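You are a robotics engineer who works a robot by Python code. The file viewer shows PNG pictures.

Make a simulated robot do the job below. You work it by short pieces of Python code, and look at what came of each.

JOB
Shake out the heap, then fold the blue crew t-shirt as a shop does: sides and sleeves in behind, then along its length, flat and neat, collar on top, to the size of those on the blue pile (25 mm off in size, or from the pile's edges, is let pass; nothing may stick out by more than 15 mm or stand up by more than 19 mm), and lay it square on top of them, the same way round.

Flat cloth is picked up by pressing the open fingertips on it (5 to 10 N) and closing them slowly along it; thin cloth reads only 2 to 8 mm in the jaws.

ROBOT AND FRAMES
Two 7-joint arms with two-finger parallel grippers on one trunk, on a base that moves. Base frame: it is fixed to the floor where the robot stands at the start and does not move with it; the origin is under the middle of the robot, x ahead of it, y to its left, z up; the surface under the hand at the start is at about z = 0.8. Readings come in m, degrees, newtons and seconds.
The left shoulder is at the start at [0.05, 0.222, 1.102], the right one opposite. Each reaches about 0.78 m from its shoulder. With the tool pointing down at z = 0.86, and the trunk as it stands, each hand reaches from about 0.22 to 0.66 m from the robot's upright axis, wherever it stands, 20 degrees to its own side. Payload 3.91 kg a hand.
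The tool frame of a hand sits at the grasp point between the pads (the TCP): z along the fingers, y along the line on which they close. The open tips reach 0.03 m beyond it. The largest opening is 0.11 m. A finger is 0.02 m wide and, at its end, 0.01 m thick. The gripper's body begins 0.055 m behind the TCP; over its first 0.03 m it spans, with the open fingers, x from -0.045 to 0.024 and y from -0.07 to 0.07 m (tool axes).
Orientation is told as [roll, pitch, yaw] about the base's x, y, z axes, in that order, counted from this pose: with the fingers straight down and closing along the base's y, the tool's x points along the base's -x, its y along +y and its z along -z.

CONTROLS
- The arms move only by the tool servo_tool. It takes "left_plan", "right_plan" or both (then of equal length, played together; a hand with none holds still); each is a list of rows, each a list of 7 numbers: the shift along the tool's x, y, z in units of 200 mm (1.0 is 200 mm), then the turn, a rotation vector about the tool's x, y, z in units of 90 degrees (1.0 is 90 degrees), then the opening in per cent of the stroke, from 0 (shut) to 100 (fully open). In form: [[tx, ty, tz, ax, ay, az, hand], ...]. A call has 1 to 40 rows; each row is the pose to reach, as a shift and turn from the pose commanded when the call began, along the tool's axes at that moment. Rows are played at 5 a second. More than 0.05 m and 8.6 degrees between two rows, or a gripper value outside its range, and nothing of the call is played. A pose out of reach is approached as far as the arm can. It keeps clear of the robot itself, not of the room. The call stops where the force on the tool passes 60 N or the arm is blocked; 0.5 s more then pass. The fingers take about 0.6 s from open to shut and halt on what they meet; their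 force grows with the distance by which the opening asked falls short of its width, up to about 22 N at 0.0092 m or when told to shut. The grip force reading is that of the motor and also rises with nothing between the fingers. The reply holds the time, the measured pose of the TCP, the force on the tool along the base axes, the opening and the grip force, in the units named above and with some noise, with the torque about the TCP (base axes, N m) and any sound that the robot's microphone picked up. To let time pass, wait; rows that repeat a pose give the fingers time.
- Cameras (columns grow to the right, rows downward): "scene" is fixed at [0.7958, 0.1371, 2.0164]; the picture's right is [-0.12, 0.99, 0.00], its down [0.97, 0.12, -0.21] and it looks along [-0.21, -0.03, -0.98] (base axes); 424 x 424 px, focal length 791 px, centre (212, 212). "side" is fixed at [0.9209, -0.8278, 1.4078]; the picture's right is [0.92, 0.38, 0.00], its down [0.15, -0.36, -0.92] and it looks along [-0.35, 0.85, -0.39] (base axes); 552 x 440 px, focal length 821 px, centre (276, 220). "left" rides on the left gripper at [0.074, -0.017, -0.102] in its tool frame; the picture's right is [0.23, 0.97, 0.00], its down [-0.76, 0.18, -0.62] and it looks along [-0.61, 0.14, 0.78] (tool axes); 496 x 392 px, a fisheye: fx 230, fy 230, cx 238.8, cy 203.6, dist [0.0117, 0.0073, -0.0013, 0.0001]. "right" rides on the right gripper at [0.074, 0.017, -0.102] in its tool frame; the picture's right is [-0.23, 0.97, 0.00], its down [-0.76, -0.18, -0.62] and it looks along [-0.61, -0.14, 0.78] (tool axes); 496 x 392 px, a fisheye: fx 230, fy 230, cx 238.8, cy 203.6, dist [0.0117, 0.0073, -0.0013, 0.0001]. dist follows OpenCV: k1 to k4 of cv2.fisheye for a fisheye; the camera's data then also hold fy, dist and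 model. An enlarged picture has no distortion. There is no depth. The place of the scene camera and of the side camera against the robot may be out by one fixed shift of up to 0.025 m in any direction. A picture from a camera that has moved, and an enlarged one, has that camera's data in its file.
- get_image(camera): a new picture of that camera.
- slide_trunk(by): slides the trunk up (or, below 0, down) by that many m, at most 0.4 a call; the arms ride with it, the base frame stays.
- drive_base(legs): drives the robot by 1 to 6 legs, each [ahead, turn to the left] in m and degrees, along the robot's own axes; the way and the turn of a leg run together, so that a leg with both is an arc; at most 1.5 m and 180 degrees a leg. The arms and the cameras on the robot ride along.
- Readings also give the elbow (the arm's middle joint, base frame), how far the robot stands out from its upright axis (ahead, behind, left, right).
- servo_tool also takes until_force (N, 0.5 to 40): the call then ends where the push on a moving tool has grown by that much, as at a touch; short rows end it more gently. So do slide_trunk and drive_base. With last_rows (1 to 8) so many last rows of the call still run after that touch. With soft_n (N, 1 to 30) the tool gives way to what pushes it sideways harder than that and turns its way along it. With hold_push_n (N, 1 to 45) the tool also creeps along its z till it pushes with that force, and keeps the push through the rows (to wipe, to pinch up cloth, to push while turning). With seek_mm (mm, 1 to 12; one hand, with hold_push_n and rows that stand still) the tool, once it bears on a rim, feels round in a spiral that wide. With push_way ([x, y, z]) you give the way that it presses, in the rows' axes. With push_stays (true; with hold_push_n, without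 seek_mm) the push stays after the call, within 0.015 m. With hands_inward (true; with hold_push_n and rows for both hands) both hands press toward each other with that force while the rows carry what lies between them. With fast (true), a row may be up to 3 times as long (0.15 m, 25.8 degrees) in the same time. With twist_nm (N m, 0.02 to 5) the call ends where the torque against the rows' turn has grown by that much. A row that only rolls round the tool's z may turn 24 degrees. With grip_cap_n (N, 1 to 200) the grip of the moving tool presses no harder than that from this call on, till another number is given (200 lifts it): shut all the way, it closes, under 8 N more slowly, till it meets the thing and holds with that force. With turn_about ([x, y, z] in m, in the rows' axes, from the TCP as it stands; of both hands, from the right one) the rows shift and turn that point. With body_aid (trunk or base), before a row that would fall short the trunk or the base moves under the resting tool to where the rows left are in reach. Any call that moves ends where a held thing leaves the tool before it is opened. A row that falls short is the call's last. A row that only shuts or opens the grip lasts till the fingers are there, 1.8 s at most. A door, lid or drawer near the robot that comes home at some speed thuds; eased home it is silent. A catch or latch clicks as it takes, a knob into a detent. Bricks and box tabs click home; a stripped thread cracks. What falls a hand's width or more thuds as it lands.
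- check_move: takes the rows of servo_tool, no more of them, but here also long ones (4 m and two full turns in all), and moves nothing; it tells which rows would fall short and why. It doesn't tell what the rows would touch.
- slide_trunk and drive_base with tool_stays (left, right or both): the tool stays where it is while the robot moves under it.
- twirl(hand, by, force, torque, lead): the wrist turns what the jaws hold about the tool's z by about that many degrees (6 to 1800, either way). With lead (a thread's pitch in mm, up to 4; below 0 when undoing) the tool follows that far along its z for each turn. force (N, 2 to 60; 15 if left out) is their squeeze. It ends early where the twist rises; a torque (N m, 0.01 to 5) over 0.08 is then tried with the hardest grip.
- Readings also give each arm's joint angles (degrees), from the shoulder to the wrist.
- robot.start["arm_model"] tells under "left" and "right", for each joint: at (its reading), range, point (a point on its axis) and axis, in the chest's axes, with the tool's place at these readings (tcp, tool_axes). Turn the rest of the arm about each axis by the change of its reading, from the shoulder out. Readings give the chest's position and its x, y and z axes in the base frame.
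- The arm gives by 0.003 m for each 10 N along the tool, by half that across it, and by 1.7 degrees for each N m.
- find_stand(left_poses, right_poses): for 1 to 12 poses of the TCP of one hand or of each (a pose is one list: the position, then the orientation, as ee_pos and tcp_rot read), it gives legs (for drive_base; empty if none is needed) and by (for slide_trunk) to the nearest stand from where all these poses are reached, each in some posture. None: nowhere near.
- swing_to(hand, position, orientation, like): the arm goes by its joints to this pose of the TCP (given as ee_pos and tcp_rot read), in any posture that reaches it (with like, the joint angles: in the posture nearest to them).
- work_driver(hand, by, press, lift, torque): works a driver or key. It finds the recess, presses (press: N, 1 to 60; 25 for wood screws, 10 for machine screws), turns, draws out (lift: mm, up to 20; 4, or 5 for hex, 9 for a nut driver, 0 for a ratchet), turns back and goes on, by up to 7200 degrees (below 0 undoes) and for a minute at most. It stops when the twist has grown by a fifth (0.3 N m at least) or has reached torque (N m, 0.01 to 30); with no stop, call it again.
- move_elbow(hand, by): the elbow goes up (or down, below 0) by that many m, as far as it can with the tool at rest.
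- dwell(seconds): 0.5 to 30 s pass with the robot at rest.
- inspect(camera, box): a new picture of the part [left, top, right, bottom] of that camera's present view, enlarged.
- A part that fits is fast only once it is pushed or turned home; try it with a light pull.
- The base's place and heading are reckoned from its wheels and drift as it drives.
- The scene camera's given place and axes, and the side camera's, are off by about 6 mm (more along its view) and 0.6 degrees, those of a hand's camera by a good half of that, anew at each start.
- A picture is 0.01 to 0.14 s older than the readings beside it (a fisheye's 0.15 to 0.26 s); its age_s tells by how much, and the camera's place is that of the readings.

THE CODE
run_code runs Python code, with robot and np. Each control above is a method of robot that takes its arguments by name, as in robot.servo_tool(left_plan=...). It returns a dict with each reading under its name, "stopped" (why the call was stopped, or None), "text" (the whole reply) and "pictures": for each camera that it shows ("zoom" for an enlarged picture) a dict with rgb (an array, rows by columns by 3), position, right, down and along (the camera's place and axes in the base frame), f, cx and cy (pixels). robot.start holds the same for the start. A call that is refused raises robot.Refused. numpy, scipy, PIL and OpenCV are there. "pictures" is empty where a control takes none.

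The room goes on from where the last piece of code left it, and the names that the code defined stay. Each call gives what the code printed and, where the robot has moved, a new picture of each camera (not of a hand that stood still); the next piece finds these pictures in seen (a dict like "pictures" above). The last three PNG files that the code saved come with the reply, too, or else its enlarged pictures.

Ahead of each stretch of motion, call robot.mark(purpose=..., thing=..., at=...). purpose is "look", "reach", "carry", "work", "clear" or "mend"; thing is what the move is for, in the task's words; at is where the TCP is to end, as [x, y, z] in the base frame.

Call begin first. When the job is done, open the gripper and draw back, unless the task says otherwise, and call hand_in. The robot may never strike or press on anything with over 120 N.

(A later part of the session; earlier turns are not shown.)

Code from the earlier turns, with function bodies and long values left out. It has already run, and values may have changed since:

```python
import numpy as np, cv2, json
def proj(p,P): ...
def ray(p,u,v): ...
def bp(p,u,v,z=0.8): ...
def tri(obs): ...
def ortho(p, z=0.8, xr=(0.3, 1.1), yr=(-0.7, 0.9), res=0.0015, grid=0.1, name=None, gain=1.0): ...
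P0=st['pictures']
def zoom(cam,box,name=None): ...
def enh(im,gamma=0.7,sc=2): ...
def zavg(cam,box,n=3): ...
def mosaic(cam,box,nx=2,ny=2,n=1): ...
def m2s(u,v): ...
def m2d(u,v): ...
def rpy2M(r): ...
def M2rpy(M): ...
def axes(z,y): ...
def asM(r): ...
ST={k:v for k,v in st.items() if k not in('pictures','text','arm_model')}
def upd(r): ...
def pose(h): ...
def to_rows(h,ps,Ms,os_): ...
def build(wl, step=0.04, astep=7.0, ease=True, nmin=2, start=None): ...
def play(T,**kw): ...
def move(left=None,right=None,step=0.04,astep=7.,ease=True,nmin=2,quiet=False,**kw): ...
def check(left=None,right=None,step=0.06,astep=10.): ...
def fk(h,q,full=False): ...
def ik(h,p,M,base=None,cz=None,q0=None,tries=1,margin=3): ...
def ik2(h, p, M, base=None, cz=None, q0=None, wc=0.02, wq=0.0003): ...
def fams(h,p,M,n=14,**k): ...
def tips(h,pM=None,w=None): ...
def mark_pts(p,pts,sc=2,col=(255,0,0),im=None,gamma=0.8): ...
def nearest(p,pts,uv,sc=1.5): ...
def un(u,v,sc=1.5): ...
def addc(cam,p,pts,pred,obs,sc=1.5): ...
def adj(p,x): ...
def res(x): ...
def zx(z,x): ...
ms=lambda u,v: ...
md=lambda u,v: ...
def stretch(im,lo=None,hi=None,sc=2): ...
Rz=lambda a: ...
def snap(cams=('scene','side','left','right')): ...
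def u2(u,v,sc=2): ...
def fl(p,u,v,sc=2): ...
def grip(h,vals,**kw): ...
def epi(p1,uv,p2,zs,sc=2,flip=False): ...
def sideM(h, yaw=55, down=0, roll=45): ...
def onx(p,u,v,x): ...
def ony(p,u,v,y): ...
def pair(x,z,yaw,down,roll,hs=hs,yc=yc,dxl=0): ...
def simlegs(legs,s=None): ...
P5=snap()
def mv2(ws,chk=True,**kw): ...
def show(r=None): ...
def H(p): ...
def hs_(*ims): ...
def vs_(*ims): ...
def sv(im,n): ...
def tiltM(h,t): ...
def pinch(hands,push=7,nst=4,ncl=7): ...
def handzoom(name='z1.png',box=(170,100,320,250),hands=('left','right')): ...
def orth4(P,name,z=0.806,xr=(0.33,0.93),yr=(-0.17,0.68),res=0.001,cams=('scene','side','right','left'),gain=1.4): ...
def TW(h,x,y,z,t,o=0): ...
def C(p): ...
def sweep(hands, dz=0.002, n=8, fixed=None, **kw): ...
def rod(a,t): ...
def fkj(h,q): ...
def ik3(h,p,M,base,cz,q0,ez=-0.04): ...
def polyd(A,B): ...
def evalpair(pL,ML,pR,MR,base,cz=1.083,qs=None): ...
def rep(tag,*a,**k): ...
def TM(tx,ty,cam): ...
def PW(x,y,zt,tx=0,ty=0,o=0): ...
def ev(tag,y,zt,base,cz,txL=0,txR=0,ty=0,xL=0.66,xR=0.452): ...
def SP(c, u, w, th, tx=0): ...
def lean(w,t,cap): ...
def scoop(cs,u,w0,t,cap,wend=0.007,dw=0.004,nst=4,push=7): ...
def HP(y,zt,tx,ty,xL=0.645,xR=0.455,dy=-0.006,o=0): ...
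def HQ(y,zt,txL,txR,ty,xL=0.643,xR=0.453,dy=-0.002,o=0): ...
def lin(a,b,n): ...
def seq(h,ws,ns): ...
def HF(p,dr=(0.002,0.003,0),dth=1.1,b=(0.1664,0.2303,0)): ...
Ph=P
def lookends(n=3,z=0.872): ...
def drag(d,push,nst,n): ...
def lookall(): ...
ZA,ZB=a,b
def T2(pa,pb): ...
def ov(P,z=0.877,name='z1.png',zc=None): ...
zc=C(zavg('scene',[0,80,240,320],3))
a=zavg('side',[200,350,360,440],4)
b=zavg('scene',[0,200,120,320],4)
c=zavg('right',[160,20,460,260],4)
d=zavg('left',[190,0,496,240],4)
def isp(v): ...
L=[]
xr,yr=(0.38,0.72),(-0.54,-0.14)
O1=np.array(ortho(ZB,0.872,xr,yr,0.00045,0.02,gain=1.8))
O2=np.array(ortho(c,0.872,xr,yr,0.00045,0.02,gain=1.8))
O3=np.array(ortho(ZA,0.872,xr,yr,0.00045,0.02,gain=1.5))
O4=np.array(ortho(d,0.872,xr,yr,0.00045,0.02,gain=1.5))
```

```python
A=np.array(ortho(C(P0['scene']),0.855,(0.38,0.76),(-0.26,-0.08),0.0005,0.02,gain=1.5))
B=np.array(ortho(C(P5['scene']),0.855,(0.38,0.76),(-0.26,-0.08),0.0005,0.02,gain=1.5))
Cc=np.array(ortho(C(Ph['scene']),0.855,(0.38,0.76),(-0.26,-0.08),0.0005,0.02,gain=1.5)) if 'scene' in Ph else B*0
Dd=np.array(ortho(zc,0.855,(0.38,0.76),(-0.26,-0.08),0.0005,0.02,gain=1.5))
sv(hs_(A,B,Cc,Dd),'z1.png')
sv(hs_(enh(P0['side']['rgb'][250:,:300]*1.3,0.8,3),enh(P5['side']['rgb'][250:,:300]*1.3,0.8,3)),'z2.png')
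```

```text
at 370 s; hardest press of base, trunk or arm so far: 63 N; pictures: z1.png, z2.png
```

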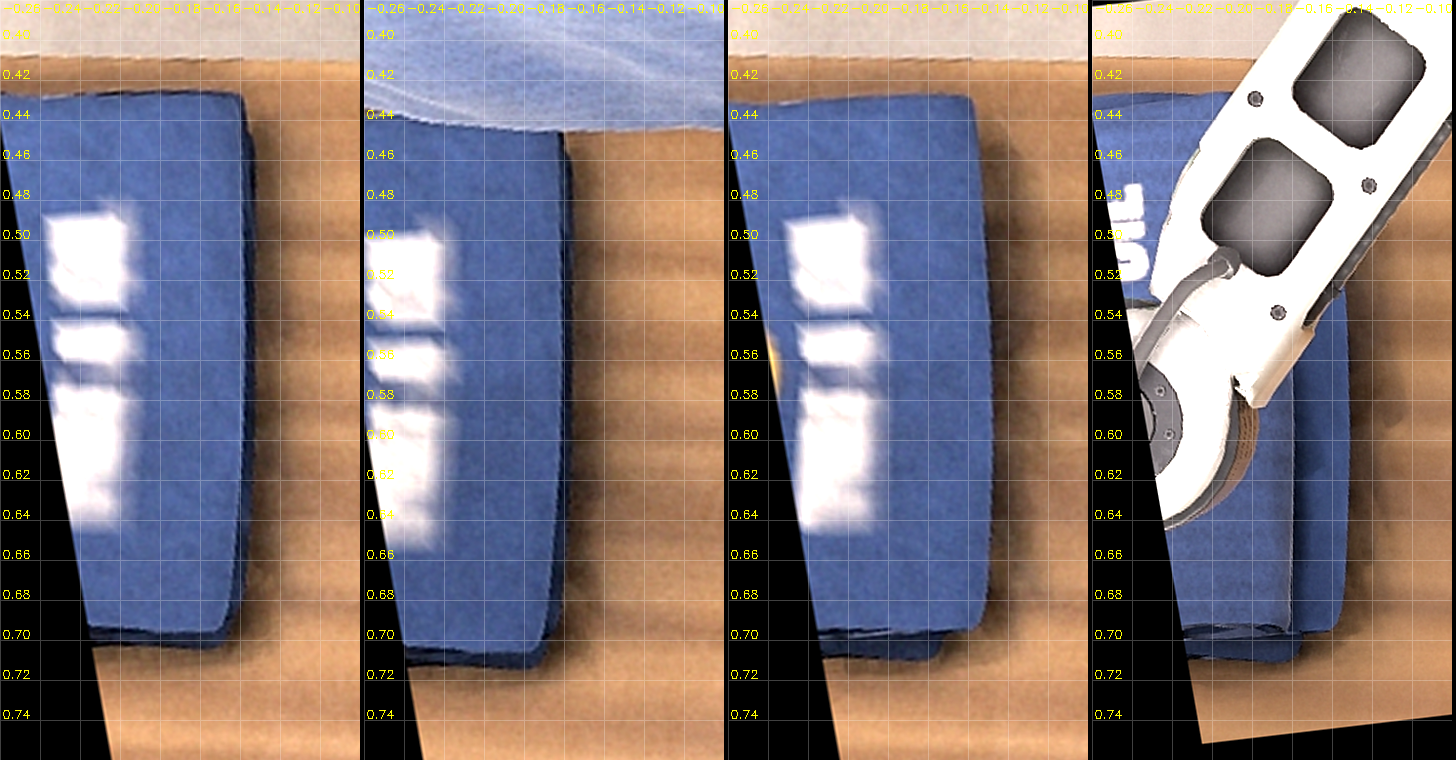

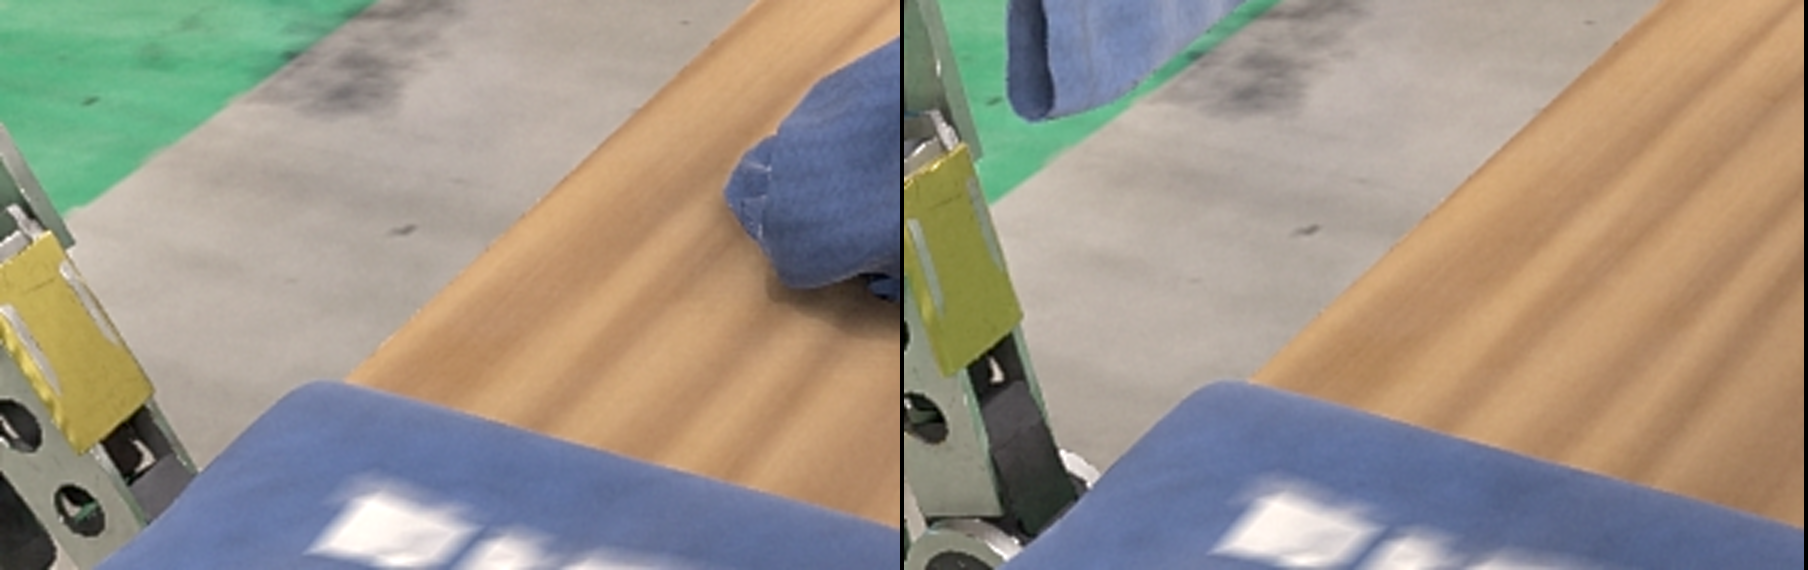

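```python
wl=[PW(0.632,-0.194,0.905,0,0,0)]; wr=[PW(0.472,-0.194,0.905,0,0,0)]
rr=check(left=wl+[PW(0.632,-0.194,0.868,0,0,0),PW(0.632,-0.17,0.868,0,0,0)],right=wr+[PW(0.472,-0.194,0.868,0,0,0),PW(0.472,-0.17,0.868,0,0,0)])
```

```text
7 rows: every row is in reach
at 370 s; hardest press of base, trunk or arm so far: 63 N; pictures: scene, side
```

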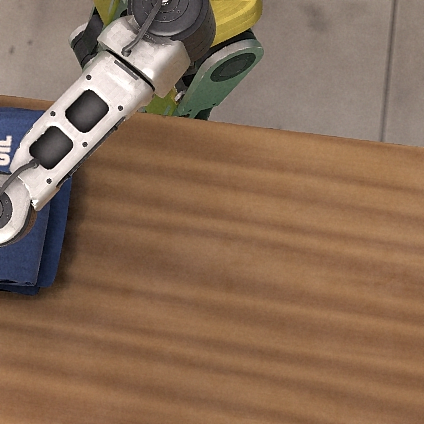

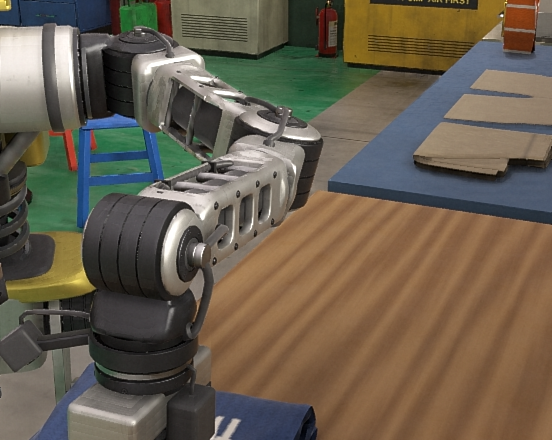

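```python
robot.mark(purpose="mend",thing="blue crew t-shirt",at=[0.472,-0.194,0.935])
r=move(left=[PW(0.638,-0.30,0.965,0,2,20),PW(0.632,-0.194,0.912,0,0,0)],right=[PW(0.466,-0.29,0.972,0,0,20),PW(0.472,-0.194,0.912,0,0,0)],step=0.04)
P=snap()
a=zavg('left',[90,0,400,310],3); b=zavg('right',[90,0,400,310],3)
sv(hs_(enh(a['rgb']*1.4),enh(b['rgb']*1.6)),'z2.png')
oa=ortho(P['left'],0.872,(0.38,0.72),(-0.32,-0.10),0.0004,0.02,gain=1.7); ob=ortho(P['right'],0.872,(0.38,0.72),(-0.32,-0.10),0.0004,0.02,gain=2.0)
sv(hs_(np.array(oa),np.array(ob)),'z1.png')
```

```text
left joints allow a turn about the tool's z of: [270.0, -70.0] | right joints allow a turn about the tool's z of: [130.0, -210.0]
left [0.6314, -0.194, 0.942] [0.1, -0.2, -0.2] F [-0.4, -0.4, -0.1] w 0.0 g 17.4 q [67, 77, -73, 120, 83, -88, 102] elbow [0.675, 0.091, 1.144]
right [0.4712, -0.1943, 0.9417] [0.2, 0.4, 0.1] F [-0.4, 0.1, 0.3] w 0.0 g 16.9 q [81, -21, -91, 81, 82, -91, 42] elbow [0.247, -0.375, 1.13]
t 372.2 base [0.1708, -0.0523, -59.6] chest [0.1701, -0.0522, 1.1725]
at 372 s; hardest press of base, trunk or arm so far: 63 N; pictures: scene, right, left, side, z2.png, z1.png
```

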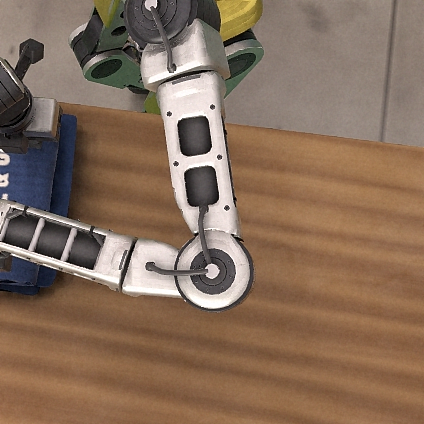

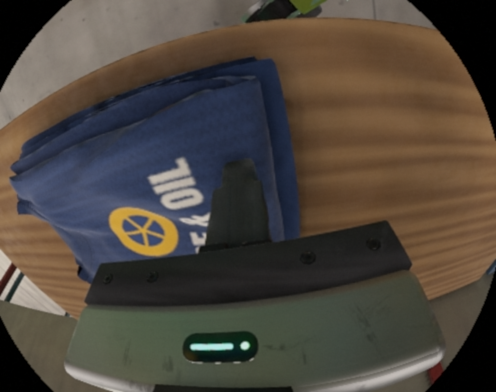

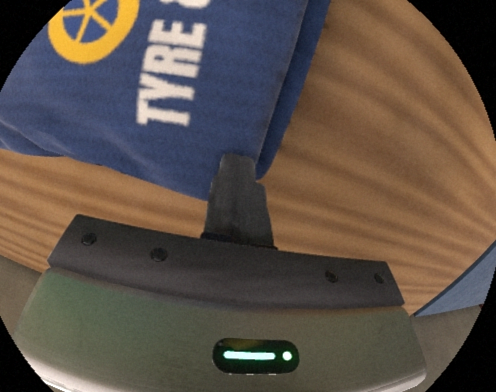

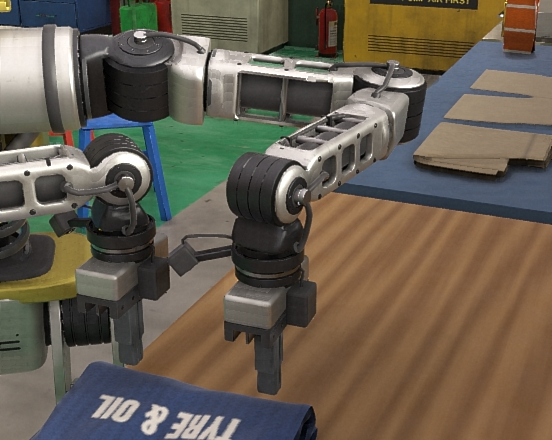

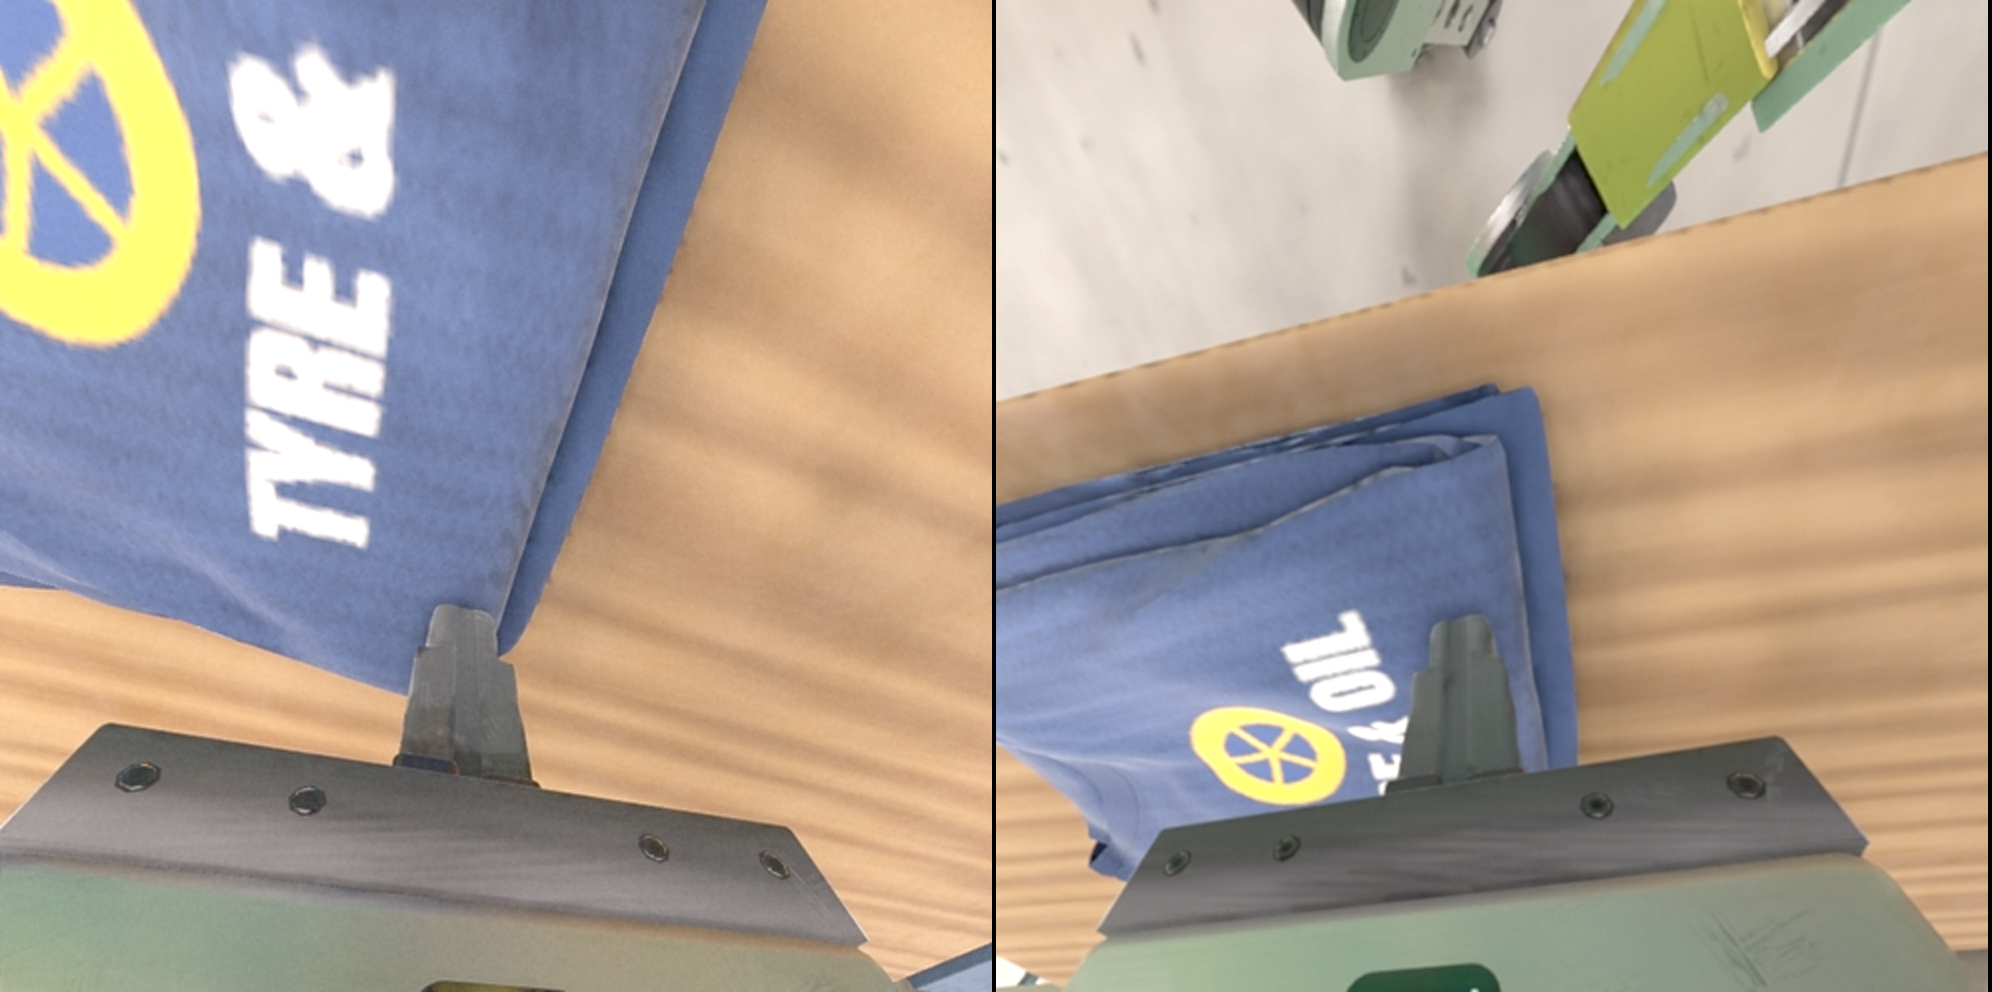

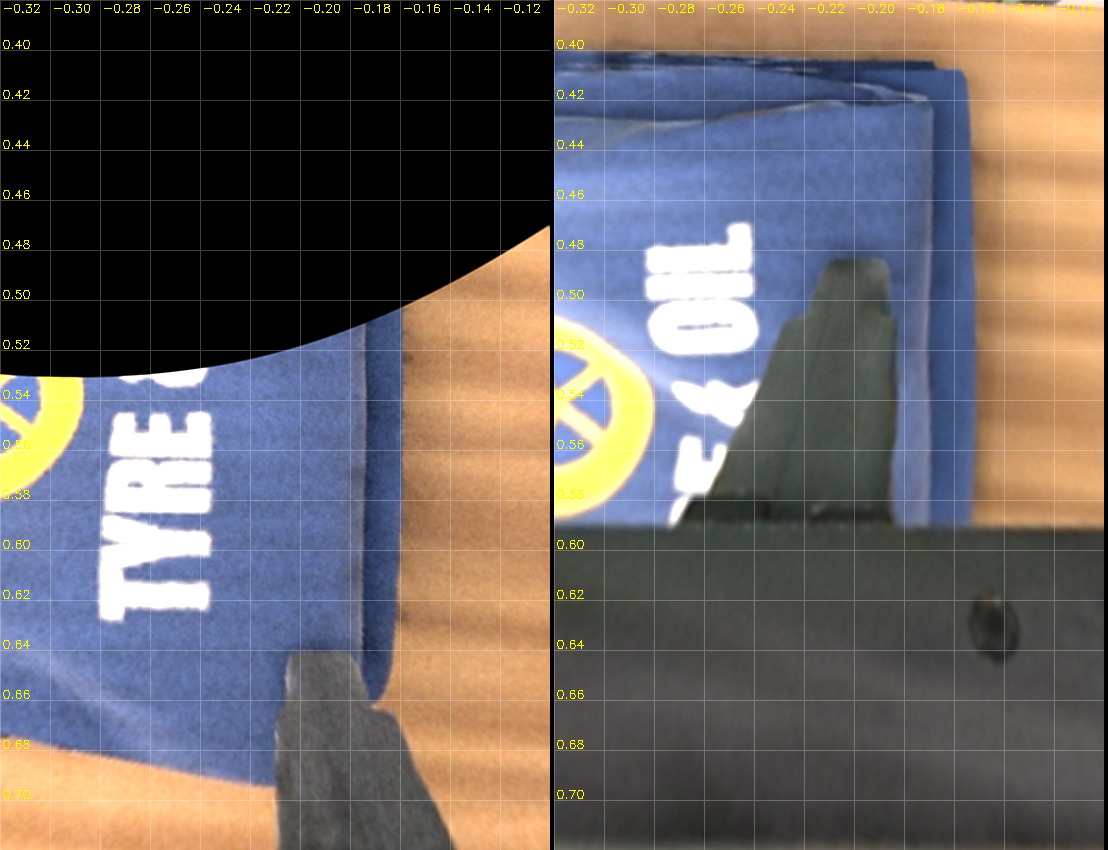

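```python
aL,bR=a,b; PF=P
def patch(p,x,y,z,hw=0.016,res=0.0005):
    g=np.arange(-hw,hw+1e-9,res); X,Y=np.meshgrid(x+g,y+g,indexing='ij')
    uv=proj(p,np.stack([X.ravel(),Y.ravel(),np.full(X.size,z)],-1)).reshape(X.shape+(2,)).astype(np.float32)
    im=cv2.remap(p['rgb'].astype(np.float32).mean(2),uv[...,0],uv[...,1],cv2.INTER_LINEAR)
    return cv2.GaussianBlur(im,(0,0),2)
def ncc(a,b):
    a=a-a.mean(); b=b-b.mean(); return (a*b).sum()/np.sqrt((a*a).sum()*(b*b).sum()+1e-9)
def zat(p,q,x,y,zs=np.arange(0.86,0.915,0.001),hw=0.016):
    s=[ncc(patch(p,x,y,z,hw),patch(q,x,y,z,hw)) for z in zs]; i=int(np.argmax(s)); return round(zs[i],3),round(s[i],2)
print('right cam pair')
for x,y in[(0.475,-0.25),(0.49,-0.255),(0.505,-0.255),(0.515,-0.30),(0.53,-0.32),(0.52,-0.335),(0.55,-0.31),(0.56,-0.33)]: print(x,y,zat(bR,c,x,y))
print('left cam pair')
for x,y in[(0.53,-0.25),(0.56,-0.25),(0.585,-0.25),(0.61,-0.25),(0.53,-0.30),(0.55,-0.31),(0.54,-0.33)]: print(x,y,zat(aL,d,x,y))
# pile's near fold corner as a height reference (right cam)
sv(hs_(enh(bR['rgb'][150:300,150:330]*1.6,0.8,5),enh(c['rgb'][170:290,280:400]*1.6,0.8,6)),'z1.png')
sd=zavg('side',[60,330,340,440],3); sv(enh(sd['rgb']*1.3,0.8,3),'z2.png')
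```

```text
right cam pair
0.475 -0.25 (np.float64(0.892), np.float32(0.97))
0.49 -0.255 (np.float64(0.891), np.float32(0.88))
0.505 -0.255 (np.float64(0.89), np.float32(0.89))
0.515 -0.3 (np.float64(0.876), np.float32(0.93))
0.53 -0.32 (np.float64(0.873), np.float32(0.92))
0.52 -0.335 (np.float64(0.874), np.float32(0.94))
0.55 -0.31 (np.float64(0.873), np.float32(0.89))
0.56 -0.33 (np.float64(0.904), np.float32(0.82))
left cam pair
0.53 -0.25 (np.float64(0.892), np.float32(0.94))
0.56 -0.25 (np.float64(0.887), np.float32(0.8))
0.585 -0.25 (np.float64(0.892), np.float32(0.96))
0.61 -0.25 (np.float64(0.895), np.float32(1.0))
0.53 -0.3 (np.float64(0.914), np.float32(0.6))
0.55 -0.31 (np.float64(0.876), np.float32(0.96))
0.54 -0.33 (np.float64(0.876), np.float32(0.46))
at 372 s; hardest press of base, trunk or arm so far: 63 N; pictures: z1.png, z2.png
```

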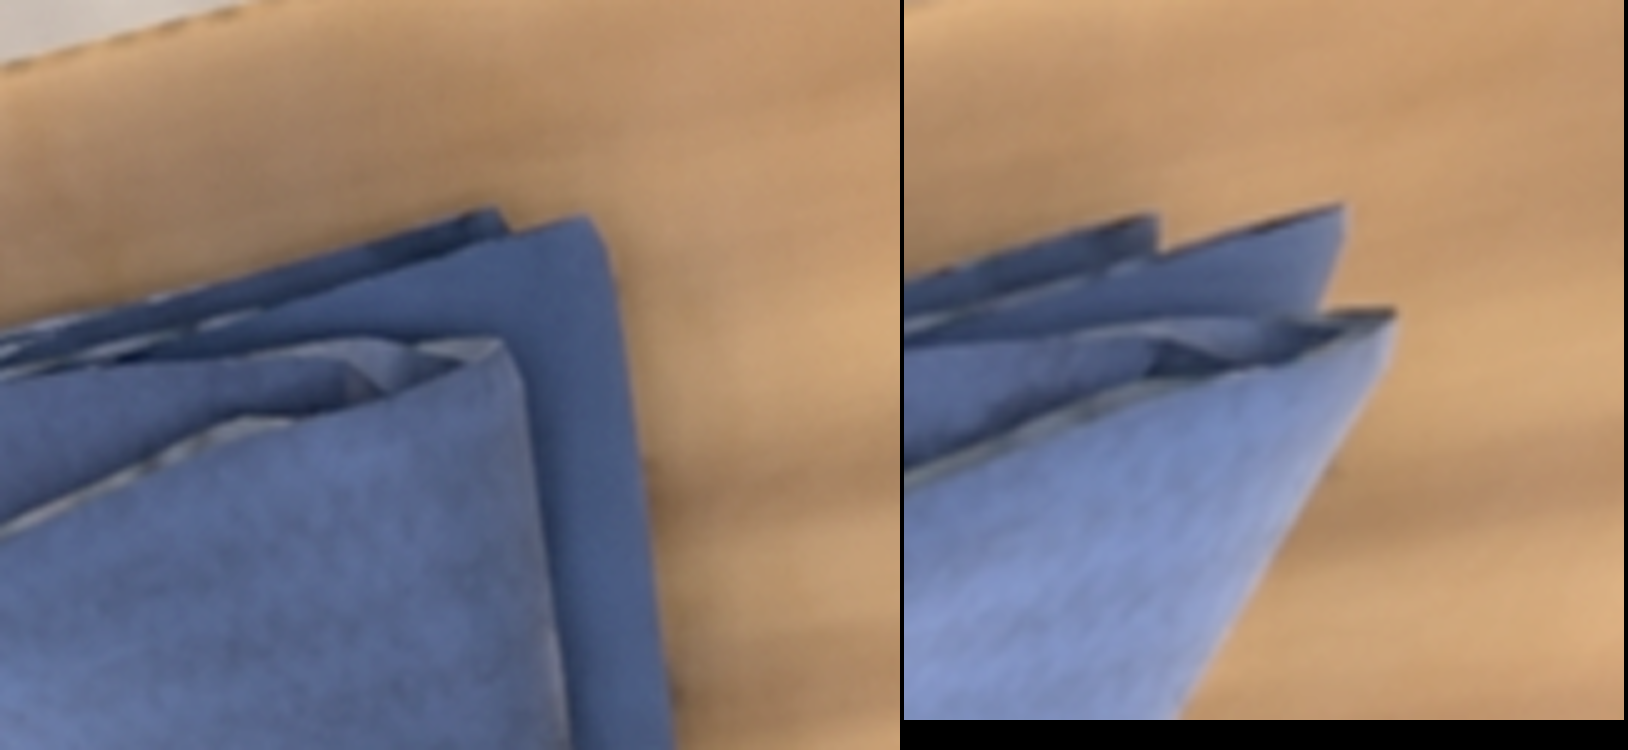

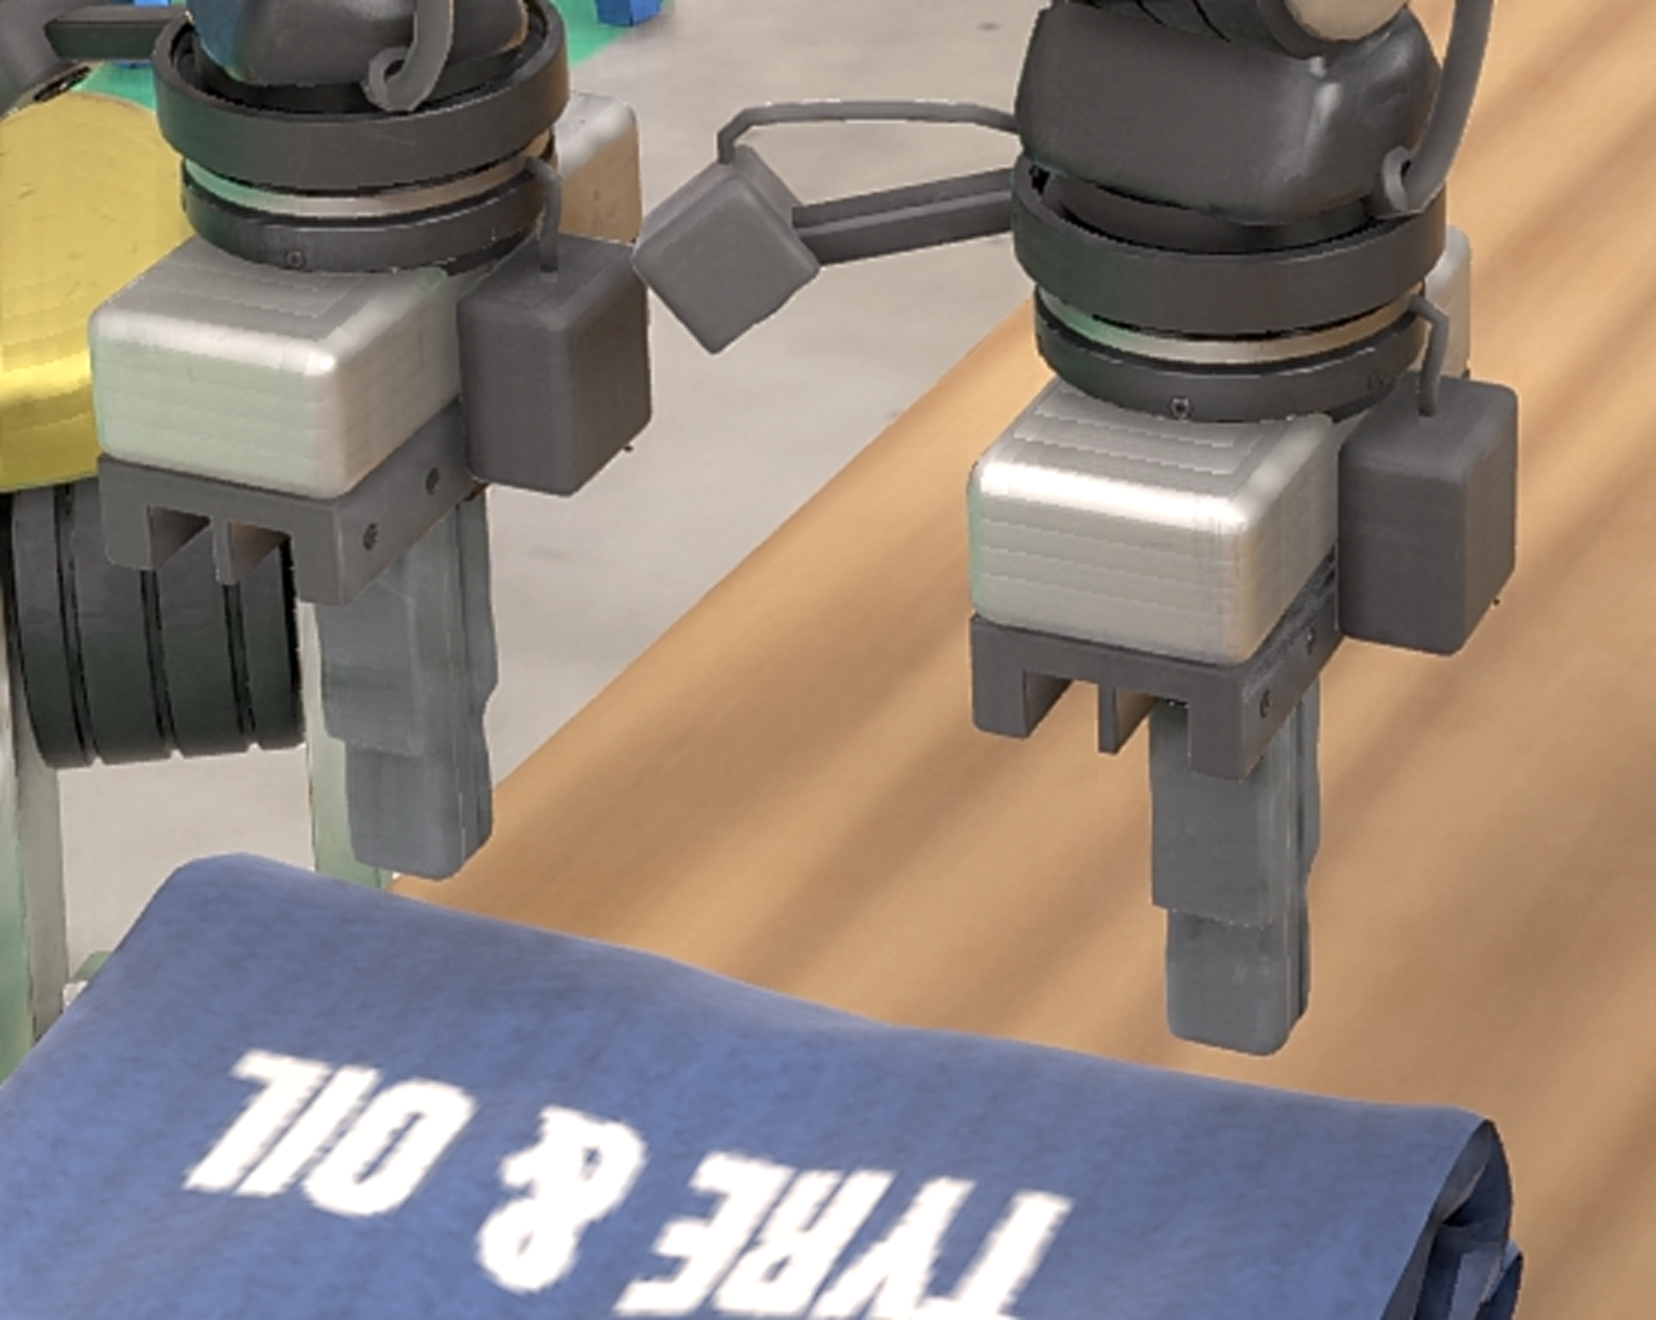

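```python
zl=zavg('left',[170,0,330,160],8); zr=zavg('right',[130,110,290,270],8)
sv(hs_(enh((zl['rgb'].astype(float)-40).clip(0)*2.6,1.0,2),enh((zr['rgb'].astype(float)-30).clip(0)*3.0,1.0,2)),'z1.png')
def hp(p,x,y,z,hx,hy,res=0.0004):
    X,Y=np.meshgrid(x+np.arange(-hx,hx,res),y+np.arange(-hy,hy,res),indexing='ij')
    uv=proj(p,np.stack([X.ravel(),Y.ravel(),np.full(X.size,z)],-1)).reshape(X.shape+(2,)).astype(np.float32)
    im=np.log(cv2.remap(p['rgb'].astype(np.float32).mean(2),uv[...,0],uv[...,1],cv2.INTER_LINEAR)+5)
    return cv2.GaussianBlur(im,(0,0),2.0)-cv2.GaussianBlur(im,(0,0),9)
def zat2(p,q,x,y,hx=0.025,hy=0.010,zs=np.arange(0.862,0.912,0.001)):
    s=[ncc(hp(p,x,y,z,hx,hy),hp(q,x,y,z,hx,hy)) for z in zs]; i=int(np.argmax(s)); return f'{zs[i]:.3f}({s[i]:.2f})'
for y in np.arange(-0.185,-0.31,-0.0125):
    print(f'{y:.3f}','L',[zat2(aL,d,x,y) for x in(0.54,0.58,0.62,0.65)],'R',[zat2(bR,c,x,y,0.015) for x in(0.445,0.465)])
```

```text
-0.185 L ['0.884(0.31)', '0.870(0.19)', '0.889(0.25)', '0.875(0.30)'] R ['0.896(0.52)', '0.874(0.33)']
-0.198 L ['0.878(0.38)', '0.885(0.41)', '0.886(0.27)', '0.881(0.23)'] R ['0.894(0.73)', '0.868(0.59)']
-0.210 L ['0.882(0.48)', '0.896(0.59)', '0.893(0.24)', '0.899(0.23)'] R ['0.894(0.80)', '0.876(0.54)']
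-0.223 L ['0.891(0.48)', '0.895(0.47)', '0.896(0.65)', '0.898(0.82)'] R ['0.894(0.70)', '0.892(0.85)']
-0.235 L ['0.891(0.76)', '0.892(0.78)', '0.896(0.98)', '0.896(0.73)'] R ['0.895(0.56)', '0.892(0.98)']
-0.248 L ['0.889(0.71)', '0.893(0.95)', '0.895(1.00)', '0.892(0.75)'] R ['0.896(0.62)', '0.891(0.98)']
-0.260 L ['0.885(0.72)', '0.893(0.74)', '0.895(0.99)', '0.891(0.77)'] R ['0.892(0.67)', '0.891(0.98)']
-0.273 L ['0.884(0.73)', '0.893(0.36)', '0.895(0.93)', '0.891(0.71)'] R ['0.900(0.70)', '0.890(0.98)']
-0.285 L ['0.879(0.70)', '0.881(0.63)', '0.891(0.46)', '0.884(0.37)'] R ['0.896(0.76)', '0.890(0.82)']
-0.298 L ['0.876(0.21)', '0.881(0.92)', '0.891(0.59)', '0.883(0.53)'] R ['0.895(0.74)', '0.889(0.84)']
at 372 s; hardest press of base, trunk or arm so far: 63 N; pictures: z1.png
```

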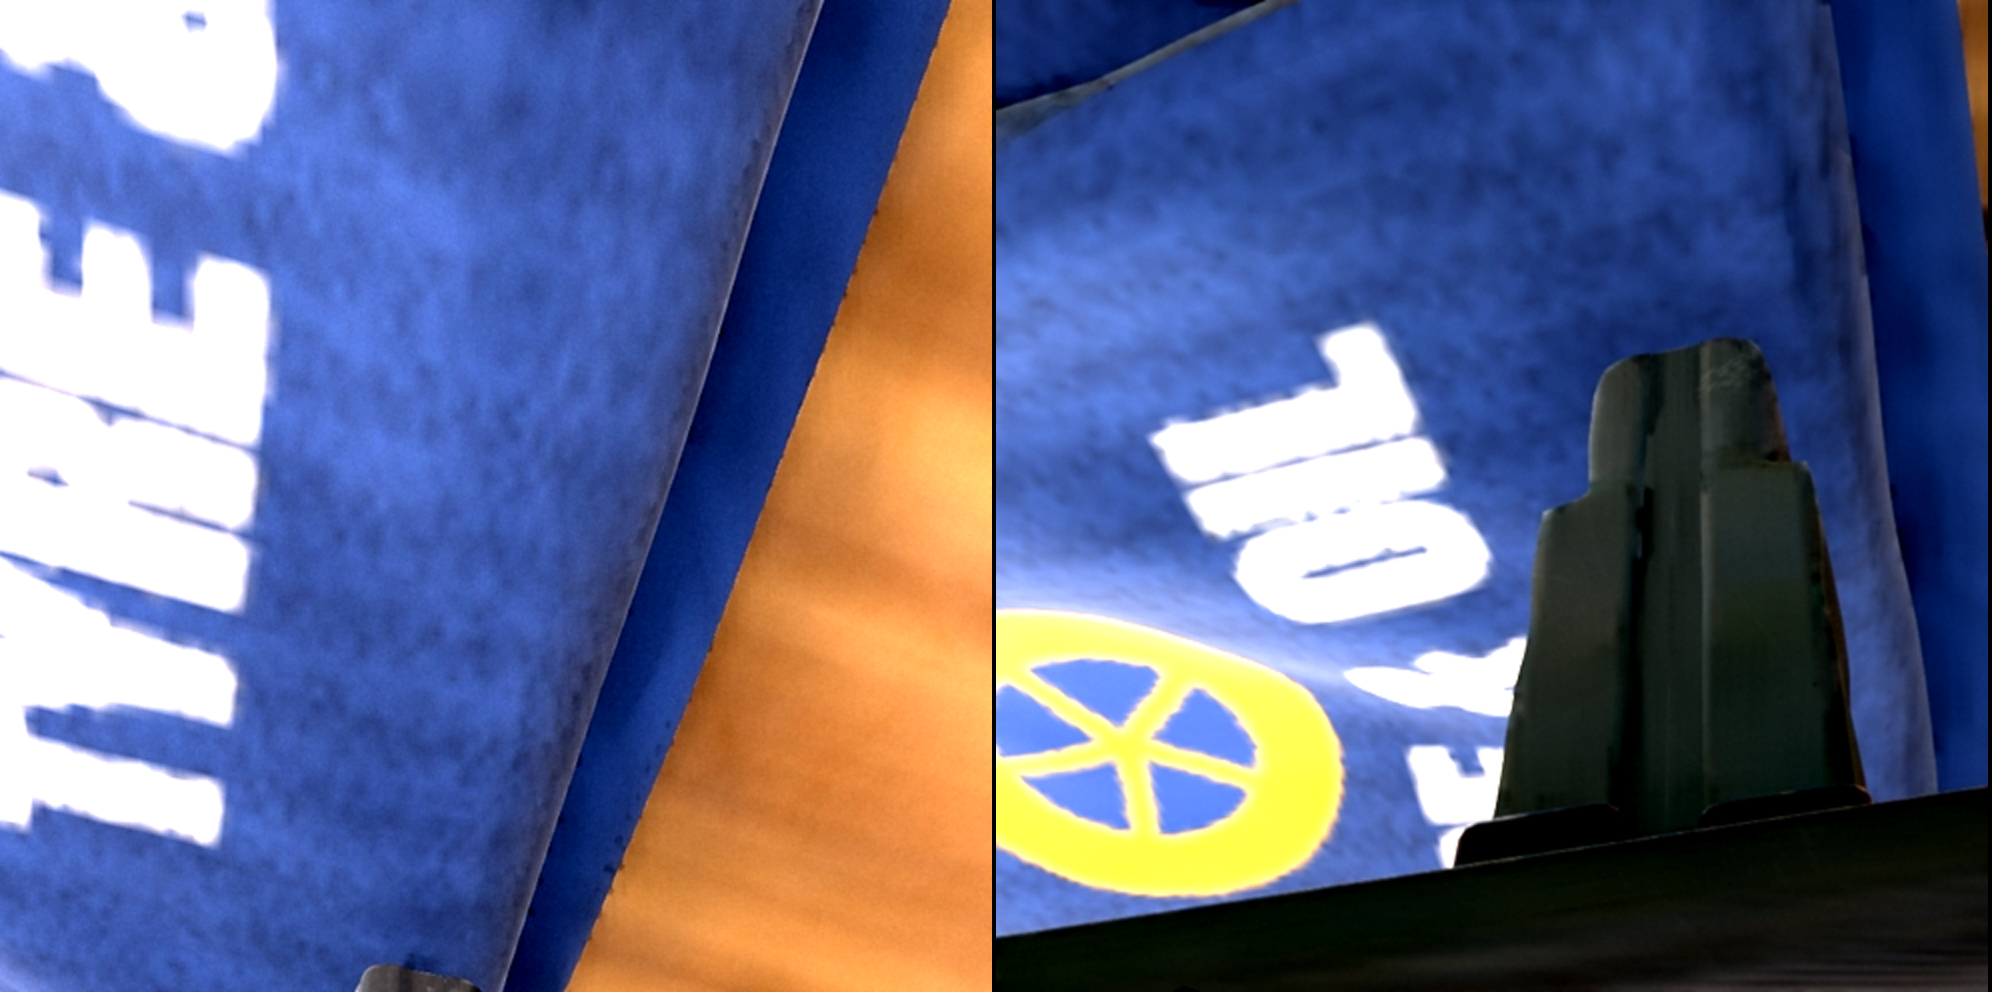

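```python
zr2=zavg('right',[0,70,200,270],8); zl2=zavg('left',[0,0,200,200],8)
sv(hs_(enh(zl2['rgb']*1.5,0.8,2),enh(zr2['rgb']*1.8,0.8,2)),'z1.png')
for y in np.arange(-0.28,-0.49,-0.025):
    print(f'{y:.3f}','R',[zat2(zr2,c,x,y,0.012,0.02) for x in(0.44,0.46,0.48,0.50)],'L',[zat2(zl2,d,x,y,0.012,0.02) for x in(0.56,0.585,0.61,0.635,0.655)])
```

```text
-0.280 R ['0.863(0.77)', '0.890(0.96)', '0.891(0.92)', '0.891(0.52)'] L ['0.884(0.46)', '0.892(0.74)', '0.895(0.97)', '0.891(0.43)', '0.894(0.24)']
-0.305 R ['0.862(0.79)', '0.889(0.82)', '0.889(0.75)', '0.878(0.88)'] L ['0.879(0.60)', '0.881(0.95)', '0.891(0.65)', '0.891(0.62)', '0.874(0.09)']
-0.330 R ['0.888(0.72)', '0.888(0.81)', '0.887(0.68)', '0.876(0.93)'] L ['0.877(0.96)', '0.880(0.99)', '0.886(0.62)', '0.887(0.50)', '0.883(0.26)']
-0.355 R ['0.882(0.89)', '0.887(0.76)', '0.884(0.72)', '0.876(0.93)'] L ['0.878(0.73)', '0.880(0.95)', '0.884(0.64)', '0.884(0.32)', '0.886(0.69)']
-0.380 R ['0.882(0.87)', '0.882(0.80)', '0.881(0.84)', '0.878(0.77)'] L ['0.878(0.81)', '0.881(0.73)', '0.880(0.69)', '0.889(0.46)', '0.888(0.82)']
-0.405 R ['0.881(0.85)', '0.879(0.88)', '0.880(0.90)', '0.879(0.78)'] L ['0.871(0.61)', '0.879(0.63)', '0.880(0.73)', '0.889(0.70)', '0.888(0.77)']
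-0.430 R ['0.881(0.86)', '0.878(0.78)', '0.879(0.80)', '0.874(0.66)'] L ['0.874(0.14)', '0.867(0.35)', '0.878(0.67)', '0.886(0.57)', '0.883(0.44)']
-0.455 R ['0.878(0.81)', '0.871(0.59)', '0.874(0.50)', '0.876(0.42)'] L ['0.875(0.16)', '0.877(0.40)', '0.864(0.34)', '0.883(0.32)', '0.881(0.35)']
-0.480 R ['0.874(0.20)', '0.868(0.77)', '0.873(0.36)', '0.875(0.25)'] L ['0.862(0.04)', '0.877(0.08)', '0.875(0.17)', '0.872(0.25)', '0.876(0.35)']
at 372 s; hardest press of base, trunk or arm so far: 63 N; pictures: z1.png
```

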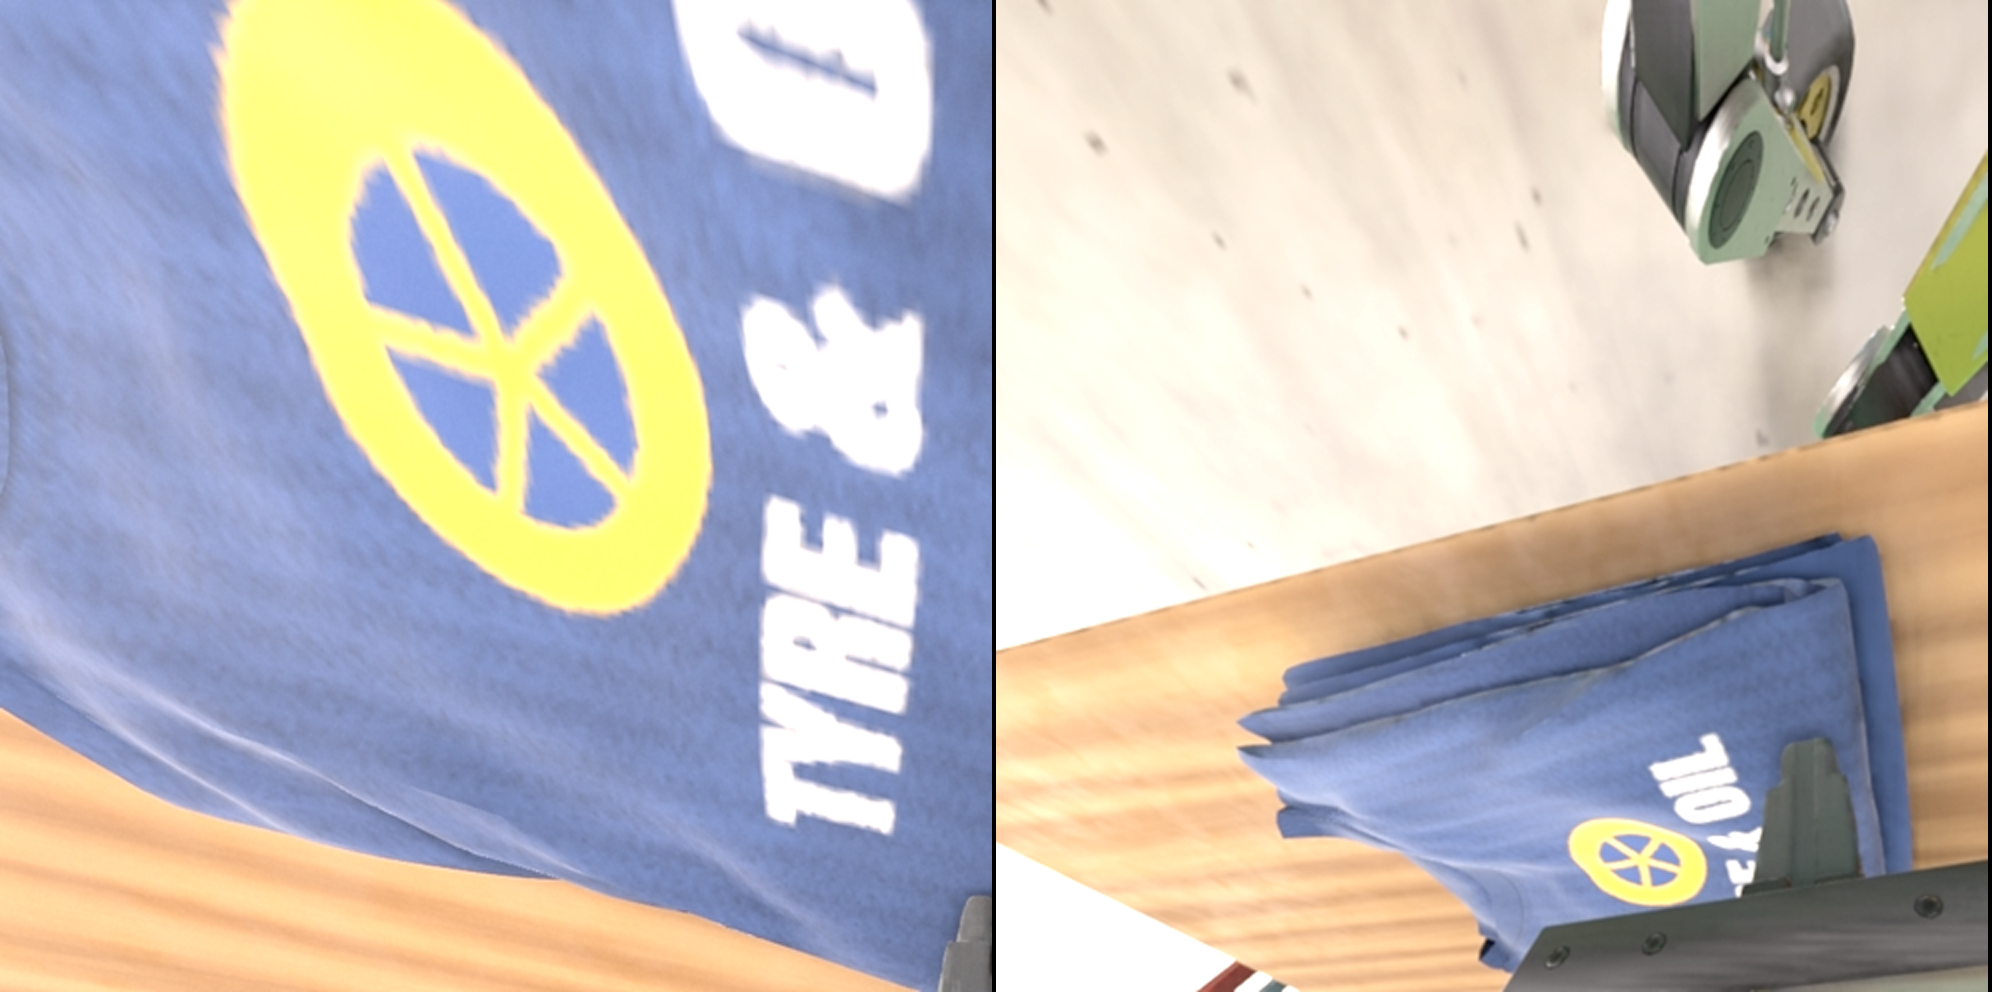

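```python
robot.mark(purpose="work",thing="fold of the blue crew t-shirt",at=[0.472,-0.188,0.898])
r=move(left=[PW(0.632,-0.196,0.876,0,0,0)],right=[PW(0.472,-0.196,0.876,0,0,0)],step=0.015,quiet=True)
print([ST[h+'_ft_force'] for h in('left','right')])
drag({'left':[0,0.008,0],'right':[0,0.008,0]},10,7,4)
def lookfold():
    P=snap()
    a=zavg('left',[90,0,400,310],3); b=zavg('right',[0,0,360,300],3)
    sv(hs_(enh(a['rgb']*1.4),enh(b['rgb']*1.6)),'z2.png')
    oa=ortho(a,0.872,(0.38,0.72),(-0.32,-0.10),0.0004,0.02,gain=1.7); ob=ortho(b,0.872,(0.38,0.72),(-0.54,-0.10),0.0004,0.02,gain=2.0)
    sv(hs_(np.array(oa),np.array(ob)),'z1.png'); return P,a,b
PG,aG,bG=lookfold()
```

```text
[[-2.5, 0.6, 2.9], [-0.5, 2.1, 3.6]]
left joints allow a turn about the tool's z of: [270.0, -70.0] | right joints allow a turn about the tool's z of: [130.0, -210.0]
left [0.6314, -0.1906, 0.8984] [-0.5, 0.1, 0.0] F [-0.2, -3.3, 7.4] w 0.0 g 17.4 q [62, 77, -76, 119, 78, -81, 102] elbow [0.673, 0.093, 1.136]
right [0.4721, -0.1905, 0.8974] [-0.6, -0.3, 0.0] F [-0.8, -2.5, 9.2] w 0.0 g 17.3 q [77, -22, -97, 79, 78, -86, 43] elbow [0.247, -0.368, 1.111]
t 376.2 base [0.1709, -0.0523, -59.6] chest [0.1693, -0.0524, 1.1732]
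left [ 0.6413 -0.1909  0.8684]
right [ 0.4823 -0.1908  0.8675]
at 377 s; hardest press of base, trunk or arm so far: 63 N; pictures: scene, right, left, side, z2.png, z1.png
```

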